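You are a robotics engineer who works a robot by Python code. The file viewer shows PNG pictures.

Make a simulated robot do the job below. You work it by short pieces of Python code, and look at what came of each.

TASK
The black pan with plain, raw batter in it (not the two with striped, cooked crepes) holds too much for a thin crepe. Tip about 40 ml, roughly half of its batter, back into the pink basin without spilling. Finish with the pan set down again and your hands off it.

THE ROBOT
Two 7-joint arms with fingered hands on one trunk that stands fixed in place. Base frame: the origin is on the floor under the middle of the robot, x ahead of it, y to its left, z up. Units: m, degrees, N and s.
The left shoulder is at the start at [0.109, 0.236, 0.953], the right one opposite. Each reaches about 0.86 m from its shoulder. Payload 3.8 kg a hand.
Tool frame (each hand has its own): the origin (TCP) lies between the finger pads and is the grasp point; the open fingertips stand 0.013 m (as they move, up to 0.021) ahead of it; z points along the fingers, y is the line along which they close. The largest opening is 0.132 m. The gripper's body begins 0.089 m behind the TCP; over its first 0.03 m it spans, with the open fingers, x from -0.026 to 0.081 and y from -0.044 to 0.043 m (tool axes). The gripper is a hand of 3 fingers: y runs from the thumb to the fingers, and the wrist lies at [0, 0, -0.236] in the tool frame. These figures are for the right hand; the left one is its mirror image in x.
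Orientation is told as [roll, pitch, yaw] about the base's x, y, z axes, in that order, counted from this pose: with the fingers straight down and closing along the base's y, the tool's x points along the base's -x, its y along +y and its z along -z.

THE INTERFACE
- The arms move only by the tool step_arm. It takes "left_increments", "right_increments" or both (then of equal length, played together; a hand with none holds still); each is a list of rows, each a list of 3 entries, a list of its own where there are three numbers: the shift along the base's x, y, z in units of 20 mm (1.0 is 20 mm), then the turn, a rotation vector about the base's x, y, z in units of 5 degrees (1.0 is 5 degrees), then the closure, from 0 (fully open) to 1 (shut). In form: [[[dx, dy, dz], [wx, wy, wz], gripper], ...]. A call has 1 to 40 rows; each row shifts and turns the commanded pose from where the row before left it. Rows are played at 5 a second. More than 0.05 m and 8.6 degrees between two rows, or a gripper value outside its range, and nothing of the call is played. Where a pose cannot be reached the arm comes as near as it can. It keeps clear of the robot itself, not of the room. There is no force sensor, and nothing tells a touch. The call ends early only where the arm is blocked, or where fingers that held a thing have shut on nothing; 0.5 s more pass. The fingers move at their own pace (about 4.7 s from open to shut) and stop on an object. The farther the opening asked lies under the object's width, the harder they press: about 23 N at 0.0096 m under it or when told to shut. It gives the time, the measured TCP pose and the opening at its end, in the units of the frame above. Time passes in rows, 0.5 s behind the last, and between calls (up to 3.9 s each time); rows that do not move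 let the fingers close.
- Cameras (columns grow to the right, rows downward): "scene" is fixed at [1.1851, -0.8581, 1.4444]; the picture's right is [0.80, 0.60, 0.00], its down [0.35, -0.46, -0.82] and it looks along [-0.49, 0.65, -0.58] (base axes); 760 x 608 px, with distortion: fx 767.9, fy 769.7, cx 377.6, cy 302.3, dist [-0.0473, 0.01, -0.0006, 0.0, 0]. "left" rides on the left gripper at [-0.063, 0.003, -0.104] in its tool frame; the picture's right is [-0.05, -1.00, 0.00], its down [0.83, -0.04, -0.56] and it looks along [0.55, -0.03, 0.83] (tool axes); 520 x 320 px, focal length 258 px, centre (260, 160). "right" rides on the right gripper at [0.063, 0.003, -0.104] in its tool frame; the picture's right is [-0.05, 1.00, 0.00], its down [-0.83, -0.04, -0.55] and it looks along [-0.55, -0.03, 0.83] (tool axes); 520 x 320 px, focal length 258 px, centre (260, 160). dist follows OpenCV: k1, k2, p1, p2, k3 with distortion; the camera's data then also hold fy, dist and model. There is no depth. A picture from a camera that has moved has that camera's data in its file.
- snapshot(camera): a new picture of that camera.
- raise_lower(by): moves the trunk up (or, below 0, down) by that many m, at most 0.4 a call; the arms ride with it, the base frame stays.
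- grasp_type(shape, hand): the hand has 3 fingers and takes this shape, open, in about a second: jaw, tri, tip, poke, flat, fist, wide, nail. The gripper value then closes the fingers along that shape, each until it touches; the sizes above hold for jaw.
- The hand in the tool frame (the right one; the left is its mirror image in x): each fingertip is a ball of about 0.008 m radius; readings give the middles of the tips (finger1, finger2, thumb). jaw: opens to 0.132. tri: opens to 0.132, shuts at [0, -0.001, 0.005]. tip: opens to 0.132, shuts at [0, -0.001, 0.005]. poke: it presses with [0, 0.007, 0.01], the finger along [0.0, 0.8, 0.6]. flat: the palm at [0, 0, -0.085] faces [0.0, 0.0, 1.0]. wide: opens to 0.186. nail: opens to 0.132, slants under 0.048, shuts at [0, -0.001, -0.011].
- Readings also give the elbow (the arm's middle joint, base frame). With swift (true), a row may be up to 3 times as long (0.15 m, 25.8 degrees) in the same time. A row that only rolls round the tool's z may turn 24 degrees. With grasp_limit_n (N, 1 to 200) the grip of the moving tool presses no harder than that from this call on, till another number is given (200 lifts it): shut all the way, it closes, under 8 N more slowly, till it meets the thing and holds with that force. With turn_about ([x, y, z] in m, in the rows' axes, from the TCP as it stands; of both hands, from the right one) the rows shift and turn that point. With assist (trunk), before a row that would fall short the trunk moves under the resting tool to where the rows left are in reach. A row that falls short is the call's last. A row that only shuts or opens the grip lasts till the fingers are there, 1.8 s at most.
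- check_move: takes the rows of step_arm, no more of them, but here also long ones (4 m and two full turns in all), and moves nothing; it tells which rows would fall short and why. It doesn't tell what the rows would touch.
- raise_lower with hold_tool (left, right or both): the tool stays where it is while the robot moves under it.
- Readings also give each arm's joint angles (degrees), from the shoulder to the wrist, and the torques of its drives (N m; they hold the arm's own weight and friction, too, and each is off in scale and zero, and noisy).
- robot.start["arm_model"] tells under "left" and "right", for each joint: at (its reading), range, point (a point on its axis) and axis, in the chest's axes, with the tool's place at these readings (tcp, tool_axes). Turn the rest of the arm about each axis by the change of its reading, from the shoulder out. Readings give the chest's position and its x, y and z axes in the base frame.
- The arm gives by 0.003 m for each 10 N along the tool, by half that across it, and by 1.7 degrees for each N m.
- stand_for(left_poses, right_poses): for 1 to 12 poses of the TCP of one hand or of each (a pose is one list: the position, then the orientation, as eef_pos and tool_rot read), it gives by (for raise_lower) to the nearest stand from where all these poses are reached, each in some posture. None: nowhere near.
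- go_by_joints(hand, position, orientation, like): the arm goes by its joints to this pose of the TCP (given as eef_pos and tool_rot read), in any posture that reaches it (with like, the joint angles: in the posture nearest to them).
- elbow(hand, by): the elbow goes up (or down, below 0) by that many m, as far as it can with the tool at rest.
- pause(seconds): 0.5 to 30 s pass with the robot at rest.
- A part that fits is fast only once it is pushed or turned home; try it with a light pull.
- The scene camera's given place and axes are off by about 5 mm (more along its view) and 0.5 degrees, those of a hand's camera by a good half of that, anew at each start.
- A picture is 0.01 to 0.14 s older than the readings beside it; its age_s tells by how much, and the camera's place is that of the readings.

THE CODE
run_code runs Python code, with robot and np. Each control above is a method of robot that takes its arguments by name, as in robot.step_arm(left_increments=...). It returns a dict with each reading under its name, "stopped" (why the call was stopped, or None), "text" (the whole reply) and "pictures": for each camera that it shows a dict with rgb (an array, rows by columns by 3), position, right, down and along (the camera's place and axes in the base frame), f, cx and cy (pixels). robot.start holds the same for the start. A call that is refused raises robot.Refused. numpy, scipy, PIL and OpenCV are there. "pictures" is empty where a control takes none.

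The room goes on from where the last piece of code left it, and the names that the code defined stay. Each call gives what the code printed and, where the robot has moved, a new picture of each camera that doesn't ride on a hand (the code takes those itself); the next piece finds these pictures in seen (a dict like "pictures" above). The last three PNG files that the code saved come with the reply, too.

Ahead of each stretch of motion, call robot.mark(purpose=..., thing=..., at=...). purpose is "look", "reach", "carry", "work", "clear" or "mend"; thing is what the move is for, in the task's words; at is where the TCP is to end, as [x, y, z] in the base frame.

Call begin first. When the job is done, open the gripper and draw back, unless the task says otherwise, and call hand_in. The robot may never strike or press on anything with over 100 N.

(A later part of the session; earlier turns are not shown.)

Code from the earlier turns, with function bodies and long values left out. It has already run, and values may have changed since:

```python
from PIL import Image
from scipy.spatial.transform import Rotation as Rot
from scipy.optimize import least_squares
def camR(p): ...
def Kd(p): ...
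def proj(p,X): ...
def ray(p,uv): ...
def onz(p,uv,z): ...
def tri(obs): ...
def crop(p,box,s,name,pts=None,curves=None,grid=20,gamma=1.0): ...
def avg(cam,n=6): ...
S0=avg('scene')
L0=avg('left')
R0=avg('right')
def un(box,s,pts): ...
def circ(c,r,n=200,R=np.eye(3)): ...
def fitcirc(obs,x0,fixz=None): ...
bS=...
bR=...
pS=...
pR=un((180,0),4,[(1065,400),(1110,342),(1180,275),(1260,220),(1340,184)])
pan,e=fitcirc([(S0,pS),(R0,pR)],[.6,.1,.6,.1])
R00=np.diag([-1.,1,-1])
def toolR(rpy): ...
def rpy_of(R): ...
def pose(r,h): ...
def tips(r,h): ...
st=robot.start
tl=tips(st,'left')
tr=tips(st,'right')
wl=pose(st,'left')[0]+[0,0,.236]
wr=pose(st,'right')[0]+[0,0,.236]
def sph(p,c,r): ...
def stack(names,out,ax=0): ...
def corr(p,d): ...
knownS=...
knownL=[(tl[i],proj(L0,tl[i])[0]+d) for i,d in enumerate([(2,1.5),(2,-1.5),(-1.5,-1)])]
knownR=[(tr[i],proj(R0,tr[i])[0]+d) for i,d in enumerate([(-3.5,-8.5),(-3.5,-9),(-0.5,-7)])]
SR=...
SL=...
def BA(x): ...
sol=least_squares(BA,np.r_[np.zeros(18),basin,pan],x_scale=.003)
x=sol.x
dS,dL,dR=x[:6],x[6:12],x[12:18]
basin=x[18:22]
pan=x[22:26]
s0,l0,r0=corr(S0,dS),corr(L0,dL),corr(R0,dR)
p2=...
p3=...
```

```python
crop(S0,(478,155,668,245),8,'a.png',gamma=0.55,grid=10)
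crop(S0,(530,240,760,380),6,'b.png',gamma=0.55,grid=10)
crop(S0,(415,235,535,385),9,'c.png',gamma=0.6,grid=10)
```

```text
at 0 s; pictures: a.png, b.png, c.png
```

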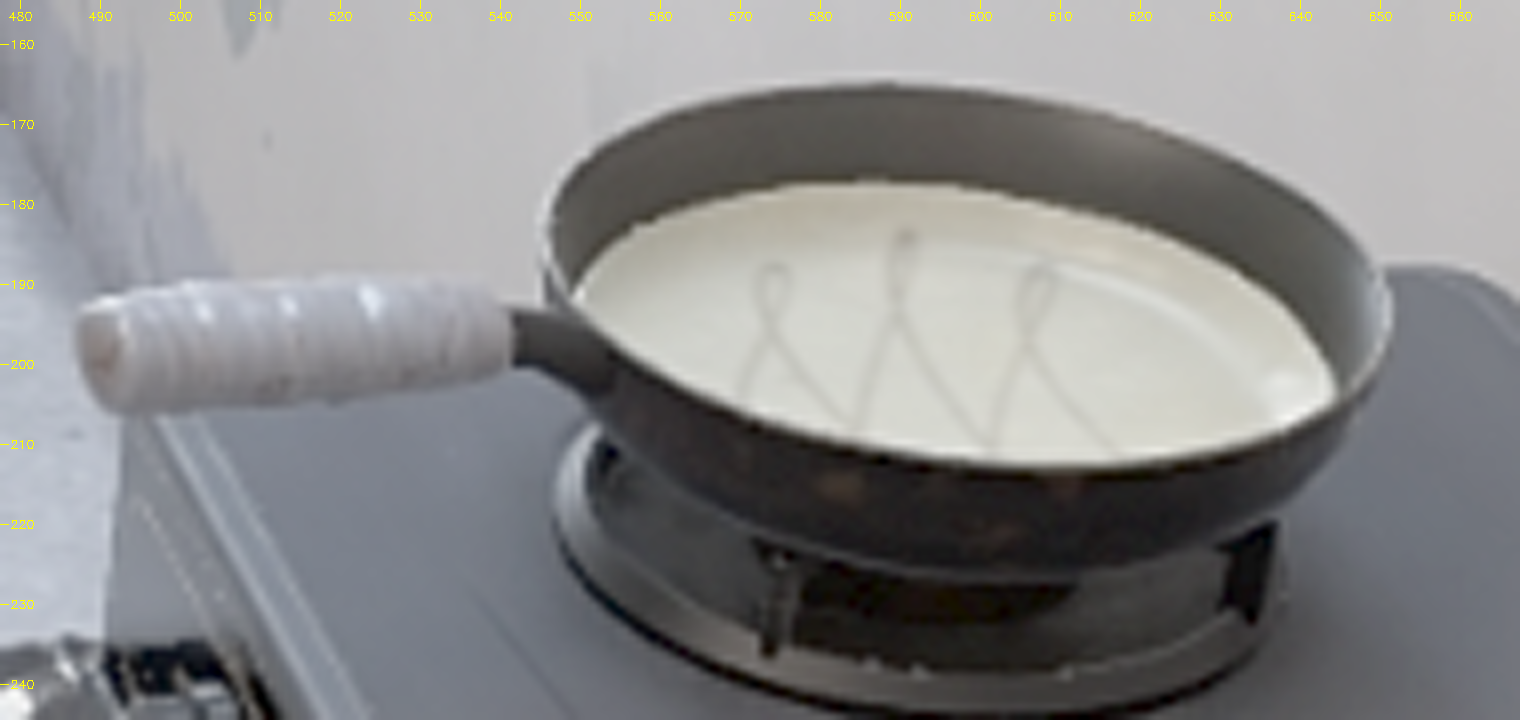

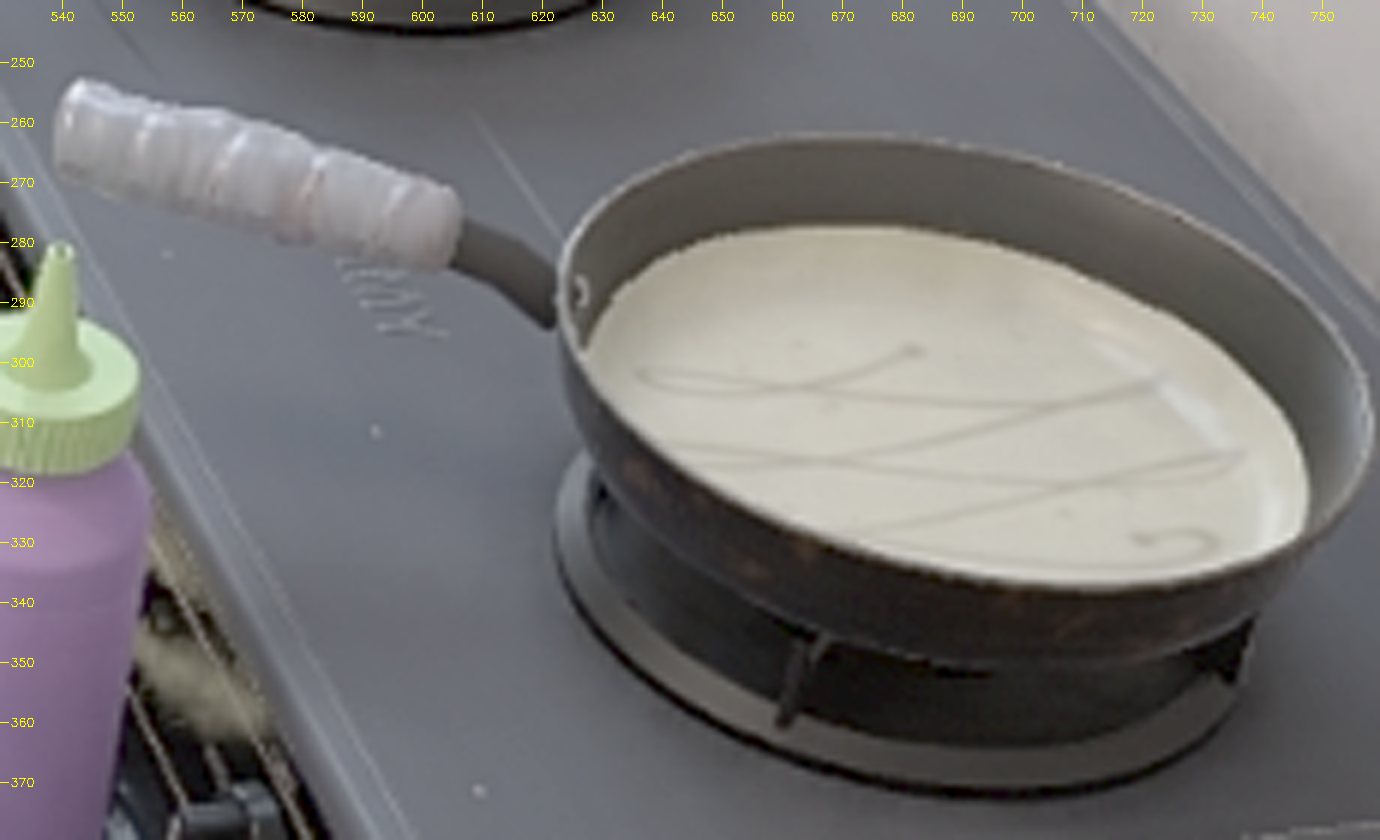

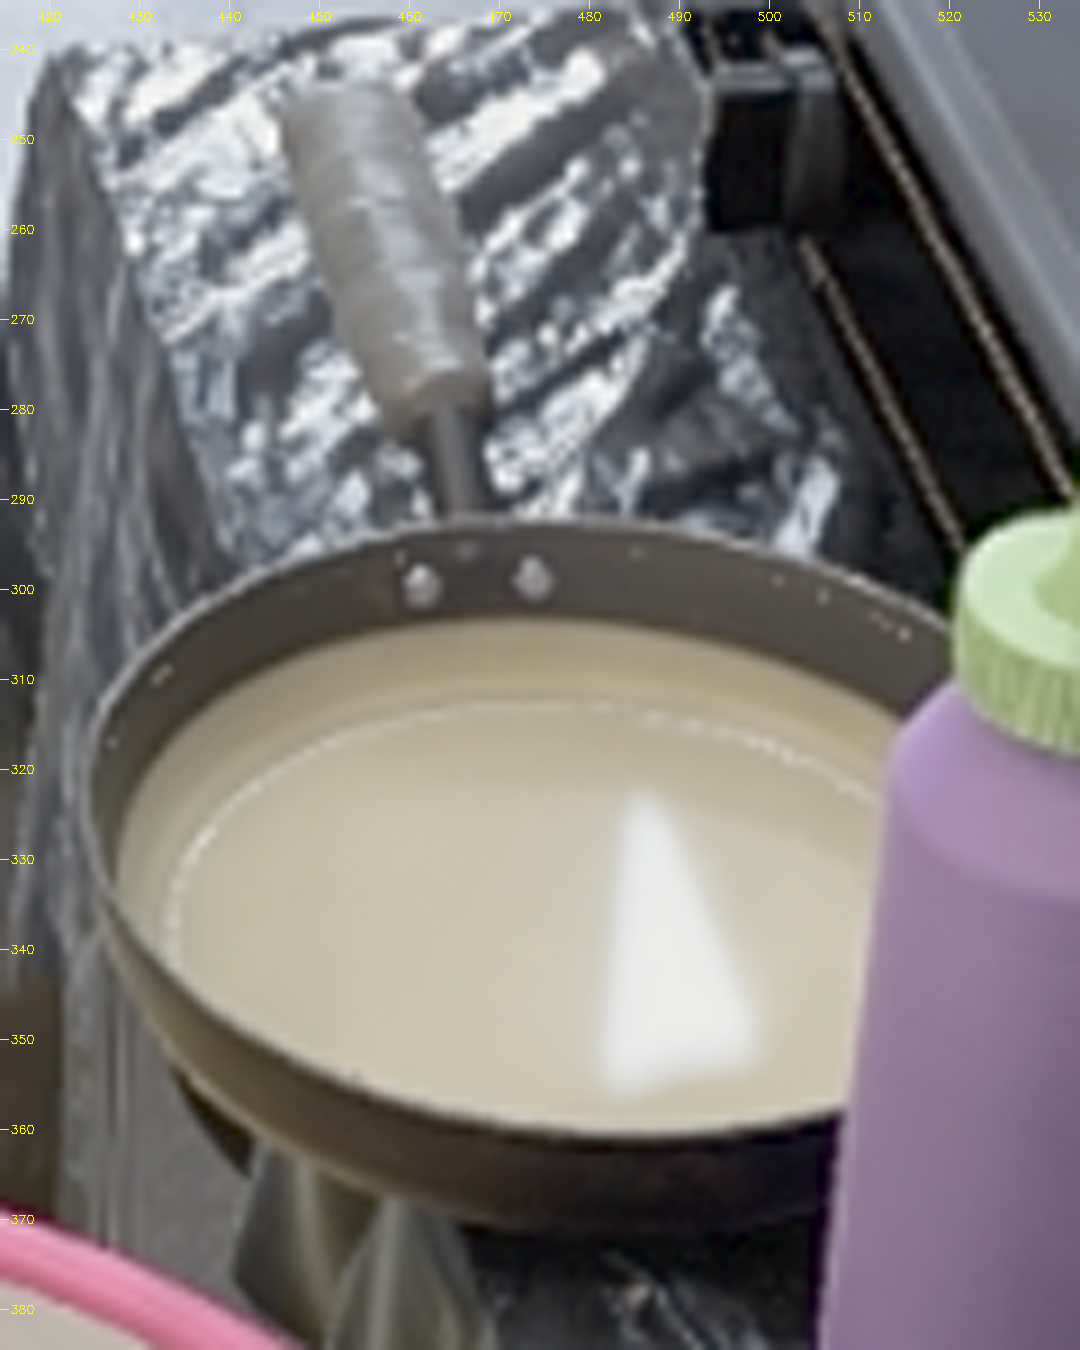

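```python
U1=lambda p:un((415,235),9,p);U2=lambda p:un((530,240),6,p);U3=lambda p:un((478,155),8,p)
rim1=U1([(87,800),(100,730),(160,648),(250,584),(350,542),(450,521),(550,518),(650,525),(750,545),(850,580),(940,628),(108,890),(170,975),(270,1047),(400,1102),(520,1128),(640,1138),(750,1133),(830,1120)])
rim2=U2([(562,290),(580,225),(650,170),(750,140),(850,134),(950,145),(1050,167),(1150,205),(1250,258),(1330,330),(1370,420),(1340,500),(1260,560),(1150,586),(1050,587),(950,573),(850,547),(750,505),(660,445),(590,370)])
rim3=U3([(547,250),(575,180),(650,125),(750,96),(880,84),(1000,94),(1120,118),(1250,170),(1350,240),(1388,315),(1350,385),(1260,438),(1150,463),(1030,469),(900,458),(780,430),(680,388),(590,325)])
pan,e=fitcirc([(s0,rim1),(r0,pR)],pan);print(pan,e)
def fitr(uv,r,x0):
    s=least_squares(lambda x:np.linalg.norm(onz(s0,uv,x[2])[:,:2]-x[:2],axis=1)-r,x0);return s.x,np.sqrt(np.mean(s.fun**2))
c2,e2=fitr(rim2,pan[3],[.98,.17,.78]);c3,e3=fitr(rim3,pan[3],[.72,.43,.78]);print(c2,e2,c3,e3)
def hp(c,az,r,z): return np.array(c[:3])+[r*np.cos(az),r*np.sin(az),z]
obs=[(pan,U1([(345,130),(437,405)])),(c2,U2([(72,130),(445,228)])),(c3,U3([(104,352),(497,332)]))]
def f(x):
    o=[]
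    for i,(c,uv) in enumerate(obs):
        o.append((proj(s0,[hp(c,x[4+i],x[0],x[1]),hp(c,x[4+i],x[2],x[3])])-uv).ravel())
    o.append((proj(l0,hp(pan,x[4],x[0],x[1]))[0]-[196.5,38.5])/3)
    return np.concatenate(o)
s=least_squares(f,[.225,.02,.125,0,2.36,3.2,4.2]);print(s.x,np.degrees(s.x[4:]),s.fun)
H=s.x
for i,(c,uv) in enumerate(obs): print(hp(c,H[4+i],H[0],H[1]),hp(c,H[4+i],H[2],H[3]))
def conc(p,uv,c):
    s=least_squares(lambda x:np.linalg.norm(onz(p,uv,c[2]+x[0])[:,:2]-c[:2],axis=1)-x[1],[-.02,.09]);return s.x,np.sqrt(np.mean(s.fun**2))
film=U1([(118,870),(130,810),(180,735),(260,673),(360,635),(460,620),(560,619),(660,630),(760,655),(860,700)])
men=U1([(172,930),(180,880),(205,835),(250,785),(330,738),(420,715),(520,706),(600,708),(700,724),(780,752),(860,793)])
print('film',conc(s0,film,pan),'meniscus',conc(s0,men,pan))
print('crepe2',conc(s0,U2([(590,340),(620,290),(690,247),(780,229),(880,226),(980,240),(1080,268),(1180,318),(1260,385),(1305,470),(1306,525)]),c2))
print('crepe3',conc(s0,U3([(575,295),(630,232),(720,197),(820,182),(920,182),(1020,196),(1120,220),(1220,265),(1300,330),(1335,385)]),c3))
```

```text
[0.6777 0.0934 0.6405 0.0983] 0.0007811635612958085
[0.9824 0.178  0.7777] 0.000943253349224537 [0.721  0.4312 0.7789] 0.0013865843792674692
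[0.2262 0.0176 0.1283 0.0076 2.3605 3.4508 4.1385] [135.2473 197.7136 237.1191] [-0.1954 -0.3706  0.7999  0.7406  0.079  -0.0139  0.1866  0.1055  0.6375  0.498  -1.099  -0.8428 -0.1631  0.6277]
[0.5171 0.2527 0.658 ] [0.5866 0.1838 0.6481]
[0.767  0.1091 0.7953] [0.8602 0.1389 0.7854]
[0.5982 0.2412 0.7964] [0.6513 0.3234 0.7865]
film (array([-0.02  ,  0.0918]), np.float64(0.0017115043013143743)) meniscus (array([-0.0336,  0.0806]), np.float64(0.0009183657600271788))
crepe2 (array([-0.0215,  0.0885]), np.float64(0.0008333180538487245))
crepe3 (array([-0.021 ,  0.0886]), np.float64(0.0006403653431594205))
at 0 s; pictures: none, as the robot has not moved
```

```python
AM=st['arm_model']
def fk(h,q,r=None):
    r=r or st; m=AM[h]; R=np.eye(3);t=np.zeros(3);pts=[];axs=[]
    for i in range(7):
        a=np.array(m['axis'][i]);a=a/np.linalg.norm(a);p=np.array(m['point'][i])
        pts.append(R@p+t);axs.append(R@a)
        Ri=Rot.from_rotvec(a*np.radians(q[i]-m['at'][i])).as_matrix()
        t=R@(p-Ri@p)+t;R=R@Ri
    C=np.array(r['chest axes']).T;c=np.array(r['chest position'])
    return c+C@(R@np.array(m['tcp'])+t),C@R@np.array(m['tool_axes']).T,c+np.array(pts)@C.T,np.array(axs)@C.T
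for h in ['left','right']: print(fk(h,st[h+'_joint angles'])[:3])
az=H[4];eh=np.array([np.cos(az),np.sin(az),0]);ea=np.array([np.sin(az),-np.cos(az),0]);Z=np.array([0,0,1.])
def hz(r): return pan[2]+H[3]+(r-H[2])*(H[1]-H[3])/(H[0]-H[2])
def graspR(h,al):
    z=ea*np.cos(np.radians(al))-Z*np.sin(np.radians(al)); x=-eh if h=='left' else eh
    return np.c_[x,np.cross(z,x),z]
rg=.153;G=pan[:3]+eh*rg;G[2]=hz(rg);print(G)
def rows_from(poses,grips):
    rows=[]
    for (p0,Ra),(p1,Rb),g in zip(poses[:-1],poses[1:],grips):
        rows.append([((p1-p0)/.02).tolist(),(Rot.from_matrix(Rb@Ra.T).as_rotvec(degrees=True)/5).tolist(),float(g)])
    return rows
def panpose(lip,yaw,tilt,phi=0):
    # phi: azimuth of the lip on the pan, from the side opposite the handle
    d=Rot.from_euler('z',phi,degrees=True).apply(-eh)
    Rr=Rot.from_euler('z',yaw,degrees=True)*Rot.from_rotvec(np.cross(Z,d)*np.radians(tilt))
    lip0=pan[:3]+d*pan[3]
    return np.array(lip)+Rr.apply(G-lip0),Rr.as_matrix()
for h in ['left','right']:
  for al in [25]:
    Rg=graspR(h,al)
    ps=[pose(st,h),(G-Rg[:,2]*.08,Rg),(G,Rg),(G+[0,0,.04],Rg)]
    for t,lz in [(0,.68),(20,.64),(45,.62)]:
        p,Rr=panpose([.67,-.18,lz],-30,t);ps.append((p,Rr@Rg))
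    print(h,al,[np.round(p,3) for p,_ in ps])
    print(robot.check_move(**{h+'_increments':rows_from(ps,[0]*9)})['text'])
    print(robot.stand_for(**{h+'_poses':[list(p)+list(rpy_of(R)) for p,R in ps[1:]]})['text'])
```

```text
(array([0.4959, 0.1935, 0.8148]), array([[-1.    ,  0.    , -0.0004],
       [ 0.    ,  1.    ,  0.0005],
       [ 0.0004,  0.0005, -1.    ]]), array([[0.0796, 0.1737, 0.9452],
       [0.1093, 0.2356, 0.9525],
       [0.18  , 0.3008, 0.9427],
       [0.3645, 0.4338, 0.9314],
       [0.4249, 0.3649, 0.9706],
       [0.496 , 0.1934, 1.0511],
       [0.4959, 0.1934, 0.9961]]))
(array([ 0.5638, -0.2709,  0.895 ]), array([[-1.    , -0.0021, -0.0008],
       [-0.0021,  1.    , -0.0012],
       [ 0.0008, -0.0013, -1.    ]]), array([[ 0.0797, -0.1741,  0.9452],
       [ 0.1109, -0.2344,  0.9576],
       [ 0.1788, -0.3026,  0.9673],
       [ 0.3554, -0.4418,  1.0025],
       [ 0.4359, -0.4016,  1.0455],
       [ 0.564 , -0.2706,  1.1314],
       [ 0.564 , -0.2707,  1.0764]]))
[0.5691 0.2012 0.6506]
left 25 [array([0.496, 0.194, 0.815]), array([0.518, 0.15 , 0.684]), array([0.569, 0.201, 0.651]), array([0.569, 0.201, 0.691]), array([0.604, 0.062, 0.69 ]), array([0.609, 0.044, 0.735]), array([ 0.625, -0.015,  0.805])]
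every row is in reach
left fingertips at the last pose, as now bent (base frame): [[0.584, 0.032, 0.764], [0.589, 0.016, 0.747], [0.672, -0.052, 0.851]]
by: 0.0
right 25 [array([ 0.564, -0.27 ,  0.895]), array([0.518, 0.15 , 0.684]), array([0.569, 0.201, 0.651]), array([0.569, 0.201, 0.691]), array([0.604, 0.062, 0.69 ]), array([0.609, 0.044, 0.735]), array([ 0.625, -0.015,  0.805])]
right hand would fall short: row 1, 2, 3, 4, 5, 6 (row 1: joint 5, 7 at its end (1 is at the shoulder); short by 0.055 m and 9.0 degrees; another posture of the arm reaches the last pose; with assist the robot looks for a place from which the rows are in reach)
right fingertips at the last pose, as now bent (base frame): [[0.67, -0.043, 0.86], [0.674, -0.059, 0.843], [0.585, 0.024, 0.756]]
by: 0.0
at 0 s; pictures: scene
```

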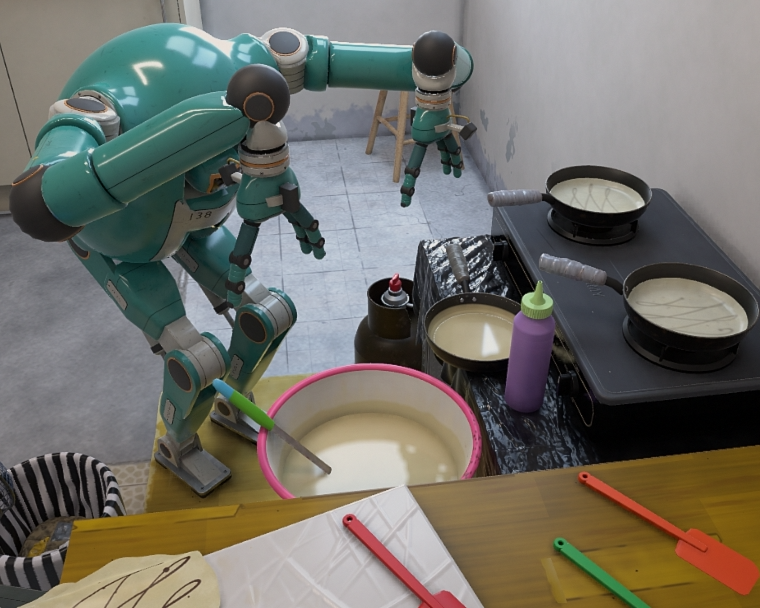

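```python
from scipy.spatial.transform import Slerp
def ik(h,q,p,R,r=None):
    q=np.array(q,float);rng=np.array(AM[h]['range'])
    for it in range(60):
        t,Rt,pts,axs=fk(h,q,r)
        e=np.r_[p-t,.3*Rot.from_matrix(R@Rt.T).as_rotvec()]
        J=np.r_[np.cross(axs,t-pts).T,.3*axs.T]
        q=np.clip(q+np.degrees(J.T@np.linalg.solve(J@J.T+1e-4*np.eye(6),e)),rng[:,0],rng[:,1])
        if np.linalg.norm(e)<2e-4:break
    return q,np.linalg.norm(e),pts
def segd(P,a,b):
    a=np.array(a);b=np.array(b);t=np.clip((P-a)@(b-a)/((b-a)@(b-a)),0,1);return np.linalg.norm(P-a-t[:,None]*(b-a),axis=1)
OB={'h3':(hp(c3,H[6],H[0],H[1]),hp(c3,H[6],.1,0),.016),'h2':(hp(c2,H[5],H[0],H[1]),hp(c2,H[5],.1,0),.016),'h1':(hp(pan,H[4],H[0],H[1]),hp(pan,H[4],H[2],H[3]),.015),
'bottle':([.8145,.0056,.6],[.8145,.0056,.8],.033),'ladle':([.605,-.235,.5135],[.475,-.307,.665],.014)}
def handsph(gap):
    h=gap/2+.008;S=[]
    for x,s in [(-.012,1),(.012,1),(0,-1)]:
        S+=[(x,s*h,.005,.009),(x,s*(.022+.73*h),-.015,.012),(x,s*(.033+.46*h),-.04,.014),(x,s*(.03+.25*h),-.065,.012)]
    S+=[(0,0,-.115,.046),(-.066,0,-.106,.022),(.04,0,-.13,.02),(0,0,-.17,.035),(0,0,-.236,.042)]
    return np.array(S)
def clear(p,R,gap):
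    S=handsph(gap);W=p+S[:,:3]@R.T
    d={k:round(float((segd(W,a,b)-r-S[:,3]).min()),3) for k,(a,b,r) in OB.items()}
    d['zmin']=round(float((W[:,2]-S[:,3]).min()),3);return d
def ease(n):
    t=np.linspace(0,1,n+1);return t*t*(3-2*t)
def bez(P,s):
    P=[np.array(p,float) for p in P]
    while len(P)>1:P=[a*(1-s)+b*s for a,b in zip(P[:-1],P[1:])]
    return P[0]
Rg=graspR('left',27)
p0,Rs=pose(st,'left');pre=G-Rg[:,2]*.085+[0,0,.003]
sl=Slerp([0,1],Rot.from_matrix([Rs,Rg]))
n=27
path=[(bez([p0,[.47,.13,.76],pre],s),sl(s).as_matrix()) for s in ease(n)]
gaps=np.maximum(.056,.132-np.arange(n+1)*.005)
q=st['left_joint angles']
for i,(p,R) in enumerate(path):
    q,e,pts=ik('left',q,p,R)
    if i%3==0:print(i,p,q.round(),round(e,4),pts[3],clear(p,R,gaps[i]))
q,e,pts=ik('left',q,G,Rg);print(q.round(),e,pts[3],pts[5],clear(G,Rg,.05))
rows=rows_from(path,1-gaps[1:]/.132)
print(max(np.linalg.norm(r[1])*5 for r in rows))
print(robot.check_move(left_increments=rows)['text'])
```

```text
0 [0.4959 0.1943 0.8154] [101.  65. -39. 111. -87. 114. -23.] 0.0 [0.364  0.4344 0.9317] {'h3': 0.07, 'h2': 0.217, 'h1': 0.129, 'bottle': 0.283, 'ladle': 0.426, 'zmin': 0.801}
3 [0.4942 0.19   0.8116] [100.  66. -38. 114. -89. 111. -17.] 0.0 [0.3601 0.439  0.9292] {'h3': 0.073, 'h2': 0.223, 'h1': 0.125, 'bottle': 0.289, 'ladle': 0.427, 'zmin': 0.796}
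6 [0.4905 0.1794 0.8012] [ 97.  68. -37. 121. -94. 106.  -3.] 0.0 [0.3513 0.4485 0.9222] {'h3': 0.085, 'h2': 0.236, 'h1': 0.115, 'bottle': 0.285, 'ladle': 0.423, 'zmin': 0.78}
9 [0.4873 0.1664 0.7858] [  93.   68.  -38.  131. -105.  103.   19.] 0.0 [0.3462 0.452  0.9092] {'h3': 0.104, 'h2': 0.229, 'h1': 0.104, 'bottle': 0.279, 'ladle': 0.419, 'zmin': 0.758}
12 [0.4868 0.1549 0.767 ] [  91.   63.  -44.  140. -124.  108.   45.] 0.0 [0.3548 0.435  0.8832] {'h3': 0.115, 'h2': 0.224, 'h1': 0.097, 'bottle': 0.276, 'ladle': 0.418, 'zmin': 0.732}
15 [0.49   0.1471 0.7466] [  97.   57.  -62.  142. -141.  115.   74.] 0.0002 [0.3781 0.4016 0.8818] {'h3': 0.111, 'h2': 0.224, 'h1': 0.091, 'bottle': 0.278, 'ladle': 0.401, 'zmin': 0.708}
18 [0.4968 0.1439 0.7265] [ 118.   50.  -94.  136. -139.  115.  115.] 0.0002 [0.4172 0.3383 0.9527] {'h3': 0.106, 'h2': 0.223, 'h1': 0.083, 'bottle': 0.278, 'ladle': 0.363, 'zmin': 0.685}
21 [0.5053 0.1443 0.7091] [ 127.   40. -108.  126. -131.  115.  142.] 0.0002 [0.4317 0.2738 0.9772] {'h3': 0.102, 'h2': 0.224, 'h1': 0.074, 'bottle': 0.28, 'ladle': 0.336, 'zmin': 0.663}
24 [0.5127 0.1463 0.6968] [ 128.   34. -112.  118. -125.  115.  156.] 0.0002 [0.4342 0.2413 0.9759] {'h3': 0.101, 'h2': 0.226, 'h1': 0.067, 'bottle': 0.282, 'ladle': 0.307, 'zmin': 0.649}
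27 [0.5157 0.1474 0.6922] [ 128.   32. -113.  115. -123.  115.  160.] 0.0002 [0.4344 0.2319 0.9732] {'h3': 0.1, 'h2': 0.227, 'h1': 0.064, 'bottle': 0.282, 'ladle': 0.294, 'zmin': 0.644}
[ 125.   38. -120.  108. -133.  104.  155.] 3.9899907273944534e-07 [0.4326 0.2705 0.9613] [0.4209 0.0515 0.7579] {'h3': 0.076, 'h2': 0.208, 'h1': 0.008, 'bottle': 0.257, 'ladle': 0.318, 'zmin': 0.604}
7.891858300471114
every row is in reach
left fingertips at the last pose, as now bent (base frame): [[0.487, 0.134, 0.624], [0.504, 0.118, 0.624], [0.542, 0.173, 0.757]]
at 0 s; pictures: scene
```

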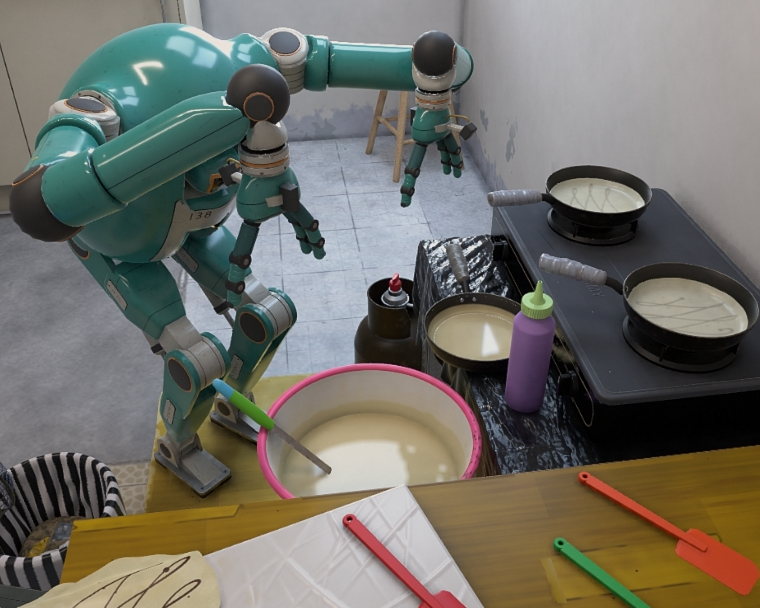

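```python
pre=G-Rg[:,2]*.06+[0,0,.004]
n=28
path=[(bez([p0,[.49,.15,.75],pre],s),sl(s).as_matrix()) for s in ease(n)]
gaps=np.maximum(.052,.132-np.arange(n+1)*.005)
print({k:min(clear(p,R,g)[k] for (p,R),g in zip(path,gaps)) for k in ['h3','h1','zmin']})
rows=rows_from(path,1-gaps[1:]/.132)
ck=robot.check_move(left_increments=rows)['text'];print(ck)
LOG=[]
def look():
    return corr(avg('scene',4),dS),corr(avg('left',4),dL),corr(avg('right',4),dR)
def show(r):
    print({k:r[k] for k in r if k in('t','stopped','chest position') or k.startswith('left')})
if 'every row is in reach' in ck:
    robot.mark(purpose='reach',thing='black pan with raw batter',at=G.tolist())
    r=robot.step_arm(left_increments=rows);LOG.append(r);print(r['text'])
    cmd=path[-1]
    s1,l1,r1=look()
    hl=lambda:np.array([hp(pan,H[4],a,hz(a)-pan[2]) for a in np.linspace(H[2],H[0],30)])
    crop(l1,(0,0,520,320),3,'a.png',gamma=.7,curves=[proj(l1,circ(pan[:3],pan[3])),proj(l1,hl())],pts=proj(l1,[G]))
    crop(s1,(360,190,540,380),6,'b.png',gamma=.7,pts=proj(s1,np.r_[tips(r,'left'),[G]]))
```

```text
{'h3': 0.07, 'h1': 0.04, 'zmin': 0.635}
every row is in reach
left fingertips at the last pose, as now bent (base frame): [[0.503, 0.15, 0.613], [0.52, 0.133, 0.613], [0.558, 0.189, 0.746]]
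t: 6.1
left_eef_pos: [0.5302, 0.1633, 0.68]
left_tool_rot: [-62.9, -0.2, 135.2]
left_finger_gap: 0.0518
left_shape: jaw
left_fingertips: [[-0.0125, 0.0335, 0.0054], [0.0118, 0.0332, 0.0049], [0.0002, -0.0355, 0.0046]]
left_joint angles: [125.3, 35.2, -112.3, 113.5, -128.1, 114.1, 156.5]
left_joint torques: [14.93, 3.35, 3.69, 0.74, -0.5, 1.02, -0.1]
left_elbow: [0.4332, 0.2516, 0.9594]
right_eef_pos: [0.5641, -0.2703, 0.8952]
right_tool_rot: [0.0, -0.1, -0.1]
right_finger_gap: 0.1319
right_shape: jaw
right_fingertips: [[0.0114, 0.0745, 0.0047], [-0.0126, 0.0744, 0.005], [0.0008, -0.0753, 0.0045]]
right_joint angles: [116.7, 72.0, -48.7, 88.1, -84.5, 115.3, 135.6]
right_joint torques: [17.75, 4.6, 7.84, -0.84, 0.16, -0.06, -0.11]
right_elbow: [0.3558, -0.4389, 1.002]
left joints allow a turn about the tool's z of: [340.0, -10.0]
trunk travel left (down, up): [-0.252, 0.23]
chest position: [0.0632, 0.0004, 0.9557]
chest axes: [[0.8162, 0.0, -0.5777], [0.0, 1.0, 0.0], [0.5777, 0.0, 0.8162]]
at 6 s; pictures: scene, a.png, b.png
```

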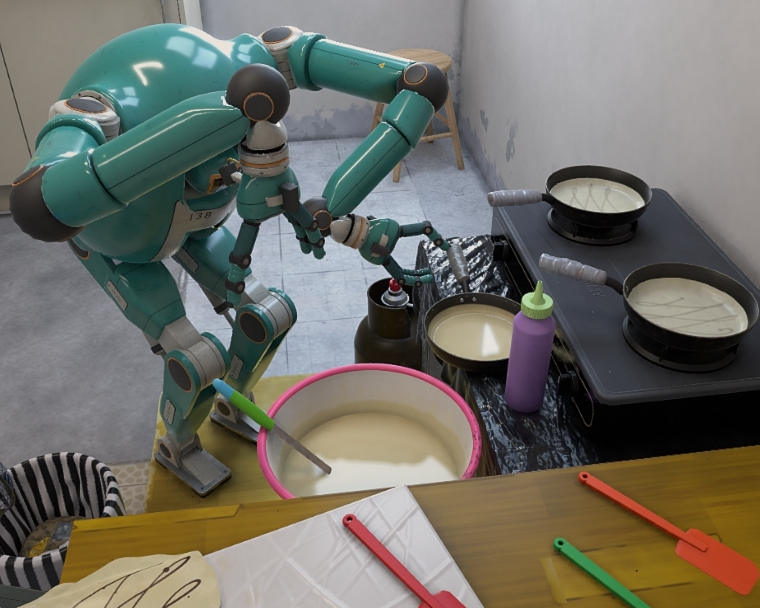

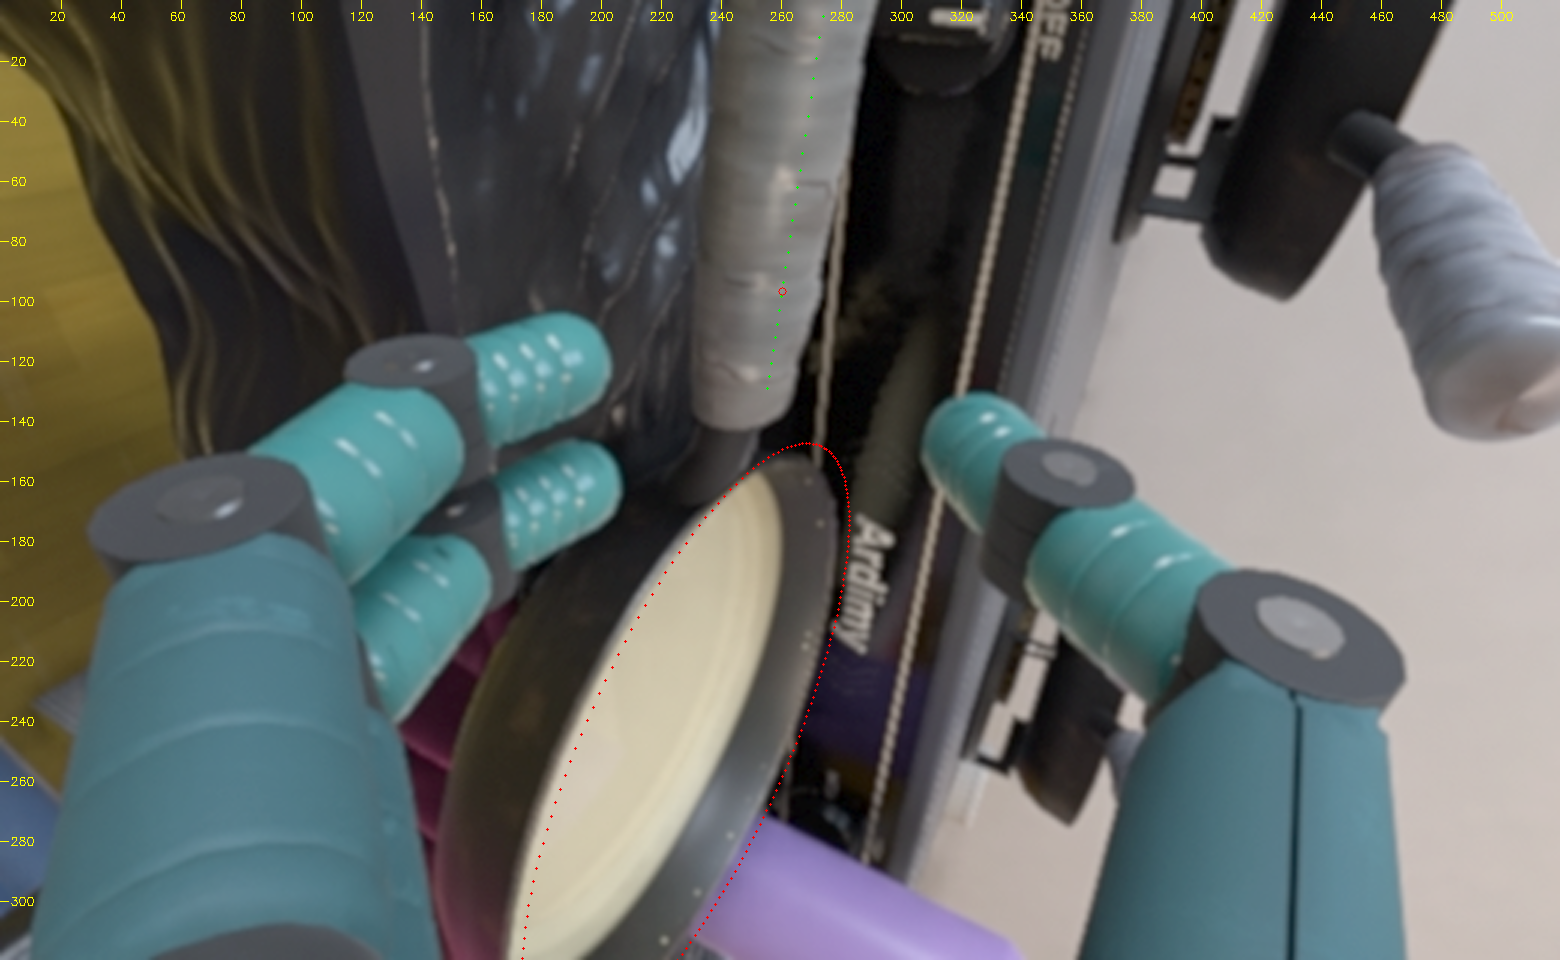

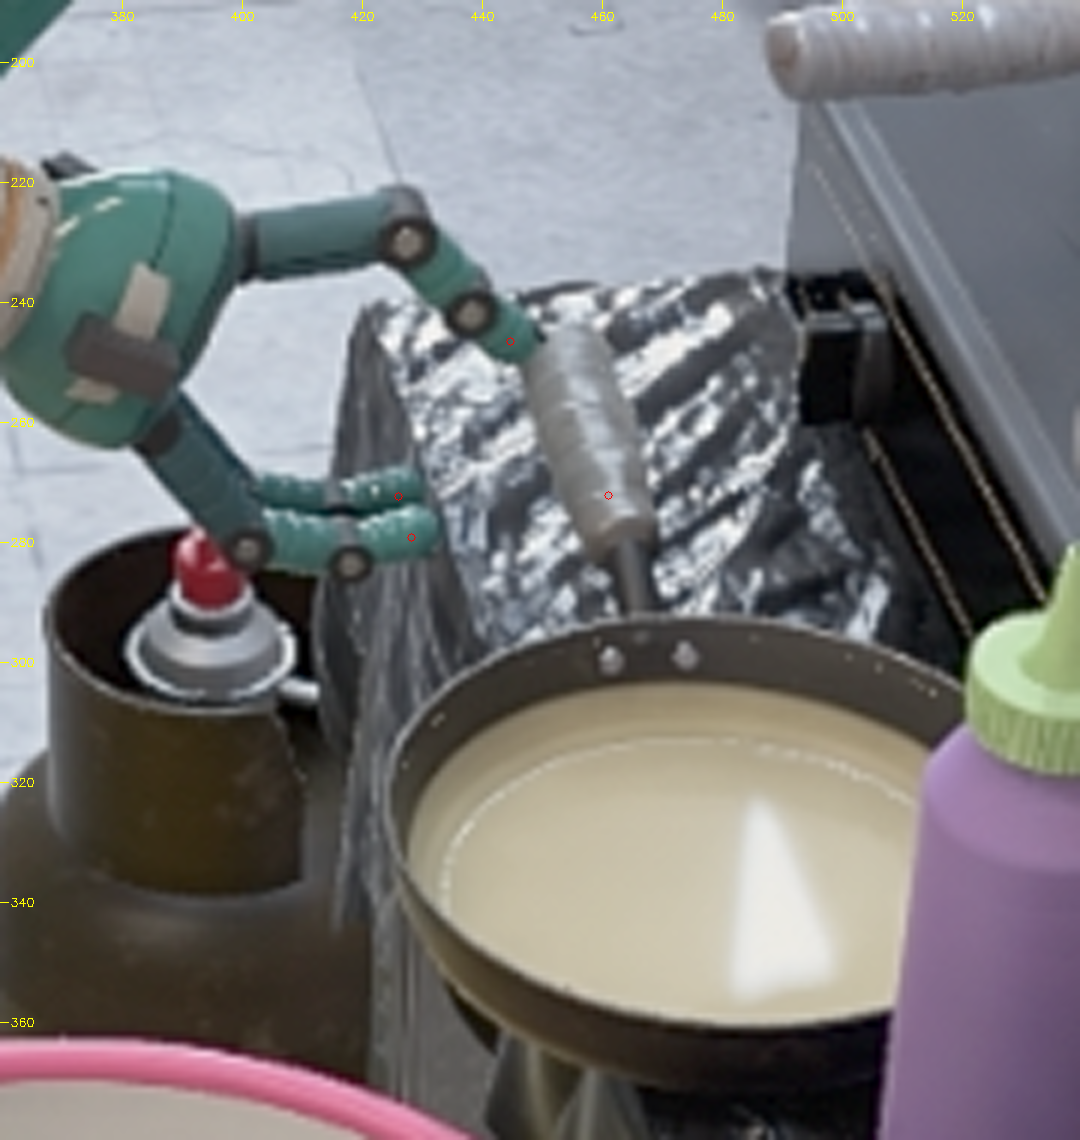

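```python
L1=avg('left',4); rA=r
UL=lambda p:un((0,0),3,p)
rimL=UL([(506,940),(518,850),(548,760),(590,670),(640,590),(700,512),(750,468),(790,457),(822,478),(838,530),(833,610),(812,690),(775,785),(735,865),(695,932)])
hedge=UL([(716,10),(706,100),(699,200),(694,300),(692,390),(866,10),(855,100),(836,200),(819,300),(797,385)])
hedgeS=U1([(285,160),(305,235),(332,305),(365,385),(420,130),(448,200),(470,280),(486,360)])
hedgeL0=un((120,0),6,[(400,125),(470,65),(510,10),(580,275),(680,170),(780,55)])
tA=tips(rA,'left');Ub=lambda p:un((360,190),6,p)
knownS2=[(tA[0],Ub([(403,487)])[0]),(tA[1],Ub([(413,530)])[0]),(tA[2],Ub([(515,339)])[0])]
def rayline(p,uv,a,b):
    v=ray(p,uv);n=np.cross(v,b-a);n/=np.linalg.norm(n,axis=1,keepdims=True);return np.abs(n@(a-p['position']))
pS=rim1
def BA2(x):
    o=[BA(x[:26])];pn=x[22:26];h=x[26:]
    s,l,l_0=corr(S0,x[:6]),corr(L1,x[6:12]),corr(L0,x[6:12])
    for X,uv in knownS2:o.append((proj(s,X)[0]-uv)/.8)
    c=proj(l,circ(pn[:3],pn[3],721));
    X=onz(l,rimL,pn[2]);d=X[:,:2]-pn[:2];a=np.arctan2(d[:,1],d[:,0])
    for k in range(3):
        P_=proj(l,pn[:3]+pn[3]*np.c_[np.cos(a),np.sin(a),0*a]);T=(proj(l,pn[:3]+pn[3]*np.c_[np.cos(a+1e-3),np.sin(a+1e-3),0*a])-P_)/1e-3
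        a=a+((rimL-P_)*T).sum(1)/(T*T).sum(1)
    T/=np.linalg.norm(T,axis=1,keepdims=True);e=rimL-P_
    o.append((e[:,0]*T[:,1]-e[:,1]*T[:,0])/.8)
    A,B=hp(pn,h[4],h[0],h[1]),hp(pn,h[4],h[2],h[3])
    o+=[(rayline(l,hedge,A,B)-h[5])/.0008,(rayline(s,hedgeS,A,B)-h[5])/.0015,(rayline(l_0,hedgeL0,A,B)-h[5])/.0015]
    o.append((proj(s,[A,B])-U1([(345,130),(437,405)])).ravel()/1.2)
    o.append((proj(l,B)[0]-UL([(742,402)])[0])/2)
    return np.concatenate(o)
sol2=least_squares(BA2,np.r_[sol.x,H[:5],.014],x_scale=.003);x=sol2.x
dS,dL,dR=x[:6],x[6:12],x[12:18]; basin=x[18:22]; pan=x[22:26];H[:5]=x[26:31];hr=x[31]
print(dS,dL,dR,basin,pan,H,hr,np.sqrt(np.mean(sol2.fun**2)))
s0,l0,r0,l1=corr(S0,dS),corr(L0,dL),corr(R0,dR),corr(L1,dL)
for a,c in SL: print(tri([(s0,a),(l0,c)]))
pA,RA=pose(rA,'left')
def ontool(p,uv,xx,pp,RR):
    v=ray(p,uv)@RR;o=(p['position']-pp)@RR;return o+v*((xx-o[0])/v[:,0])[:,None]
print('finger joints',ontool(s0,Ub([(248,549),(351,564),(413,530)]),.022,pA,RA),ontool(l1,UL([(200,500),(412,361)]),-.023,pA,RA))
print('thumb joints',ontool(s0,Ub([(407,241),(471,315)]),.012,pA,RA))
print('film',conc(s0,film,pan),conc(l1,UL([(775,490),(782,550),(770,630),(735,720),(690,810),(630,890),(585,945)]),pan),'meniscus',conc(s0,men,pan))
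# table edge: corner + edge in both left views
for z in [.585,.59,.595,.6,.605]:
    e0=onz(l0,un((120,0),6,[(330,700),(450,570),(600,420),(730,315)]),z);e1=onz(l1,UL([(345,10),(385,150),(430,310)]),z);e2=onz(s0,U1([(75,100),(140,290),(215,520)]),z)
    print(z,(e0-pan[:3])@ea,(e1-pan[:3])@ea,(e2-pan[:3])@ea)
crop(l1,(90,0,330,320),4,'a.png',gamma=.45,curves=[proj(l1,circ(pan[:3],pan[3])),proj(l1,hl()),proj(l1,circ(pan[:3]-[0,0,.04],.075))])
```

```text
[-0.0001  0.0023  0.0023 -0.0034 -0.0073  0.0087] [ 0.0022  0.0009 -0.0011  0.0084 -0.0026  0.0003] [ 0.0015  0.003   0.     -0.0032 -0.004  -0.0009] [ 0.6597 -0.2035  0.5979  0.1647] [0.6766 0.0913 0.6385 0.0979] [0.2291 0.0148 0.1271 0.0056 2.3486 3.4508 4.1385] 0.014059144025083039 0.9473307808487963
(array([0.5194, 0.2496, 0.6592]), [array([0.8, 0.1]), array([0.9, 1.6])])
(array([0.2811, 0.3934, 0.415 ]), [array([0.9, 0.4]), array([0.4, 1. ])])
(array([0.3951, 0.3228, 0.5966]), [array([0.1, 0. ]), array([0.1, 0.2])])
finger joints [[ 0.022   0.053  -0.046 ]
 [ 0.022   0.0463 -0.0131]
 [ 0.022   0.0281 -0.0009]] [[-0.023   0.0454 -0.0562]
 [-0.023   0.0397 -0.0302]]
thumb joints [[ 0.012  -0.0571 -0.0473]
 [ 0.012  -0.0418 -0.0166]]
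film (array([-0.0194,  0.0909]), np.float64(0.0015598186233210575)) (array([-0.0269,  0.0952]), np.float64(0.003871904780295533)) meniscus (array([-0.033 ,  0.0798]), np.float64(0.0007621926222157882))
0.585 [-0.0369 -0.0356 -0.0359 -0.0396] [-0.0398 -0.0379 -0.0353] [-0.0305 -0.0316 -0.0336]
0.59 [-0.0364 -0.0352 -0.0355 -0.0391] [-0.0436 -0.0417 -0.0392] [-0.0322 -0.0333 -0.0352]
0.595 [-0.036  -0.0348 -0.0351 -0.0387] [-0.0474 -0.0456 -0.0432] [-0.0339 -0.0349 -0.0369]
0.6 [-0.0356 -0.0344 -0.0348 -0.0382] [-0.0512 -0.0495 -0.0471] [-0.0355 -0.0366 -0.0385]
0.605 [-0.0352 -0.034  -0.0344 -0.0378] [-0.055  -0.0533 -0.0511] [-0.0372 -0.0383 -0.0402]
at 6 s; pictures: a.png
```

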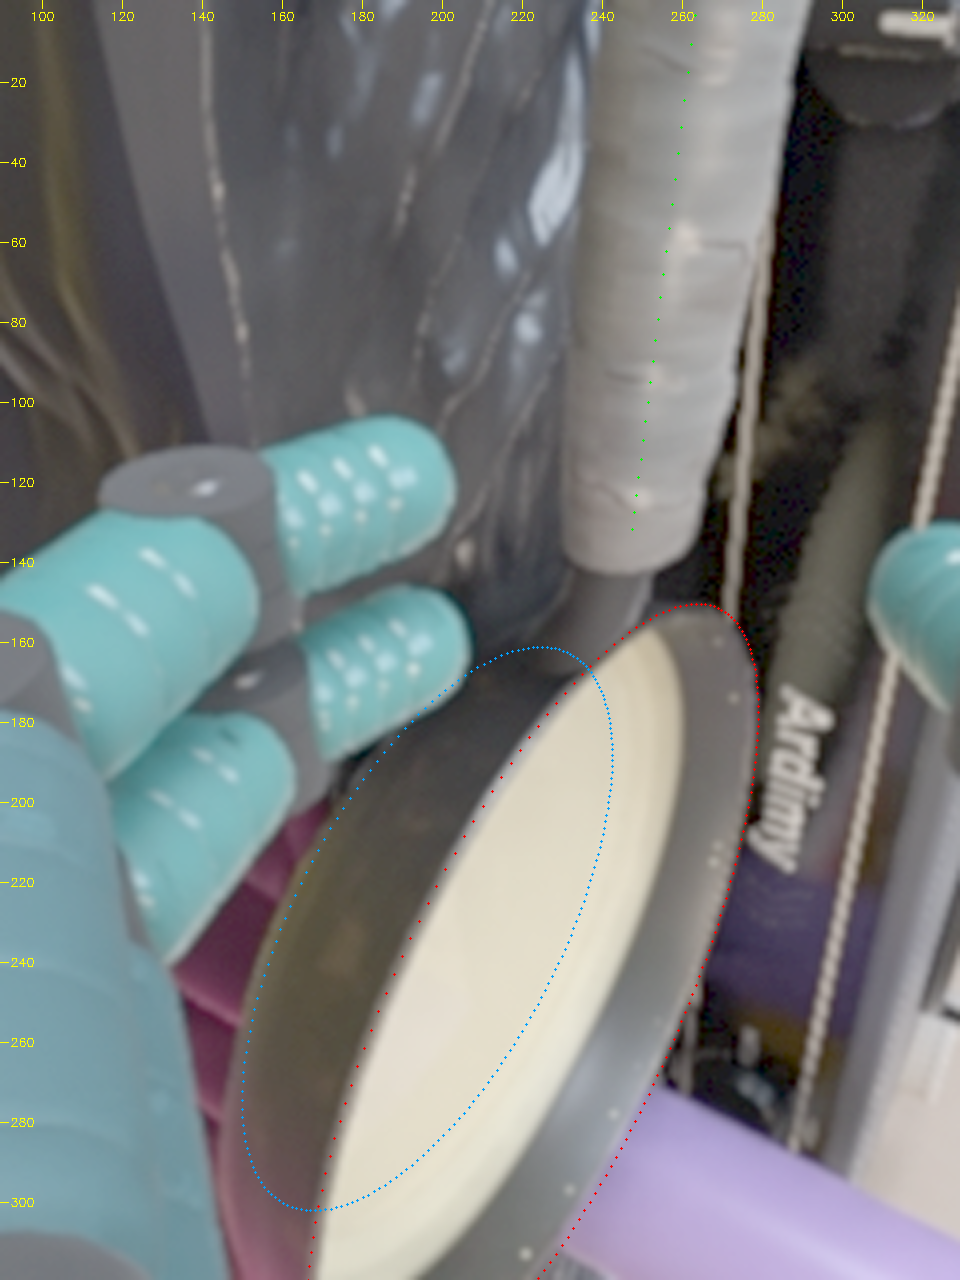

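```python
az=H[4];eh=np.array([np.cos(az),np.sin(az),0]);ea=np.array([np.sin(az),-np.cos(az),0])
OB['h1']=(hp(pan,H[4],H[0],H[1]),hp(pan,H[4],H[2],H[3]),.0135)
rg=.149;Hc=pan[:3]+eh*rg;Hc[2]=hz(rg)
print('cmd-meas',cmd[0]-pA)
for al in [18,22]:
    Rg=graspR('left',al);G=Hc-Rg[:,2]*.003
    ps=[cmd,((cmd[0]+G)/2,Rg),(G,Rg),(G+[0,0,.02],Rg),(G+[0,0,.04],Rg)]
    for t,lz in [(0,.68),(20,.64),(45,.62)]:
        p,Rr=panpose([.67,-.18,lz],-30,t);ps.append((p,Rr@Rg))
    print(al,G,robot.check_move(left_increments=rows_from(ps,[.6]*9))['text'])
    q=rA['left_joint angles']
    for p,R in ps[1:]:
        q,e,pts=ik('left',q,p,R,rA);print(q.round(),round(e,4),pts[3],pts[5])
```

```text
cmd-meas [ 0.0012 -0.0001  0.0018]
18 [0.57   0.1954 0.647 ] every row is in reach
left fingertips at the last pose, as now bent (base frame): [[0.612, 0.011, 0.785], [0.616, -0.005, 0.768], [0.645, -0.036, 0.822]]
[ 124.   31. -120.  107. -133.  115.  159.] 0.0002 [0.4343 0.2339 0.9434] [0.3907 0.0215 0.7375]
[ 123.   32. -123.  104. -136.  111.  157.] 0.0 [0.4338 0.2425 0.9366] [0.41   0.0377 0.7201]
[ 125.   33. -122.  106. -135.  112.  157.] 0.0 [0.4343 0.2471 0.9521] [0.41   0.0377 0.7401]
[ 127.   35. -121.  109. -133.  113.  156.] 0.0 [0.434  0.2518 0.9675] [0.41   0.0377 0.7601]
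[ 132.   26. -125.  108. -150.   98.  146.] 0.0 [0.4316 0.1964 0.9842] [0.3876 0.0017 0.7615]
[ 140.   21. -124.  104. -136.   99.  126.] 0.0001 [0.4202 0.16   1.0227] [ 0.3983 -0.0397  0.8011]
[ 149.   10. -123.   88. -122.   98.   94.] 0.0 [0.3887 0.094  1.0544] [ 0.4203 -0.1241  0.8522]
22 [0.5701 0.1955 0.6472] every row is in reach
left fingertips at the last pose, as now bent (base frame): [[0.61, 0.01, 0.785], [0.614, -0.006, 0.768], [0.647, -0.035, 0.822]]
[ 124.   34. -117.  109. -133.  113.  156.] 0.0 [0.434  0.2502 0.9465] [0.3947 0.0255 0.7531]
[ 122.   35. -119.  106. -136.  109.  155.] 0.0 [0.4331 0.2592 0.9401] [0.414  0.0417 0.7358]
[ 125.   37. -118.  108. -135.  110.  154.] 0.0 [0.4332 0.2638 0.955 ] [0.414  0.0417 0.7557]
[ 127.   38. -118.  110. -134.  111.  153.] 0.0 [0.4326 0.2685 0.9698] [0.414  0.0417 0.7757]
[ 132.   29. -121.  109. -149.   96.  142.] 0.0 [0.4331 0.2144 0.9851] [0.3932 0.0031 0.7772]
[ 139.   23. -120.  104. -135.   98.  122.] 0.0 [0.4231 0.1727 1.0217] [ 0.4053 -0.0435  0.8158]
[ 147.   11. -120.   85. -120.   99.   91.] 0.0 [0.3922 0.0981 1.0492] [ 0.4286 -0.1334  0.8633]
at 6 s; pictures: scene
```

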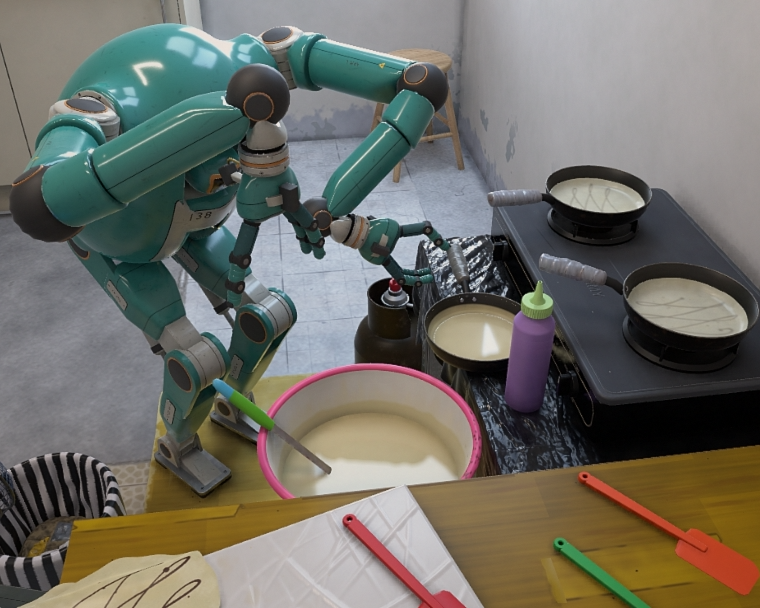

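```python
Rg=graspR('left',19);G=Hc-Rg[:,2]*.003
n=10;sl=Slerp([0,1],Rot.from_matrix([cmd[1],Rg]))
Gc=G+[.0005,0,.002]
path=[(bez([cmd[0],Gc-Rg[:,2]*.038,Gc],s),sl(s).as_matrix()) for s in ease(n)]
print([ (clear(p,R,.045)['h1'],clear(p,R,.045)['zmin']) for p,R in path])
rows=rows_from(path,[1-.045/.132]*n)
ck=robot.check_move(left_increments=rows)['text'];print(ck)
if 'every row is in reach' in ck:
    robot.mark(purpose='reach',thing='black pan with raw batter',at=G.tolist())
    r=robot.step_arm(left_increments=rows);LOG.append(r);show(r)
    cmd=path[-1];print(cmd[0])
    s2,l2,r2=look();rB=r
    crop(l2,(0,0,520,320),3,'a.png',gamma=.7,curves=[proj(l2,circ(pan[:3],pan[3])),proj(l2,hl())],pts=proj(l2,np.r_[tips(r,'left'),[G]]))
    crop(s2,(380,210,520,340),8,'b.png',gamma=.7,pts=proj(s2,np.r_[tips(r,'left'),[G]]))
```

```text
[(0.04, 0.637), (0.039, 0.636), (0.036, 0.633), (0.032, 0.628), (0.026, 0.622), (0.019, 0.617), (0.013, 0.611), (0.008, 0.607), (0.006, 0.603), (0.005, 0.601), (0.005, 0.6)]
every row is in reach
left fingertips at the last pose, as now bent (base frame): [[0.558, 0.199, 0.615], [0.575, 0.182, 0.615], [0.582, 0.206, 0.68]]
{'stopped': None, 't': 8.4, 'left_eef_pos': [0.5704, 0.1943, 0.6491], 'left_tool_rot': [-70.9, 0.2, 134.6], 'left_finger_gap': 0.0439, 'left_shape': 'jaw', 'left_fingertips': [[-0.0125, 0.0303, 0.0048], [0.0119, 0.0307, 0.0052], [0.0005, -0.0308, 0.0038]], 'left_joint angles': [123.5, 32.0, -122.9, 103.9, -134.7, 109.3, 157.5], 'left_joint torques': [15.48, 4.73, 2.88, 0.32, -0.38, 0.95, -0.08], 'left_elbow': [0.4326, 0.2436, 0.9432], "left joints allow a turn about the tool's z of": [340.0, -20.0], 'chest position': [0.0637, 0.0008, 0.9573]}
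[0.5706 0.1954 0.6491]
at 8 s; pictures: scene, a.png, b.png
```

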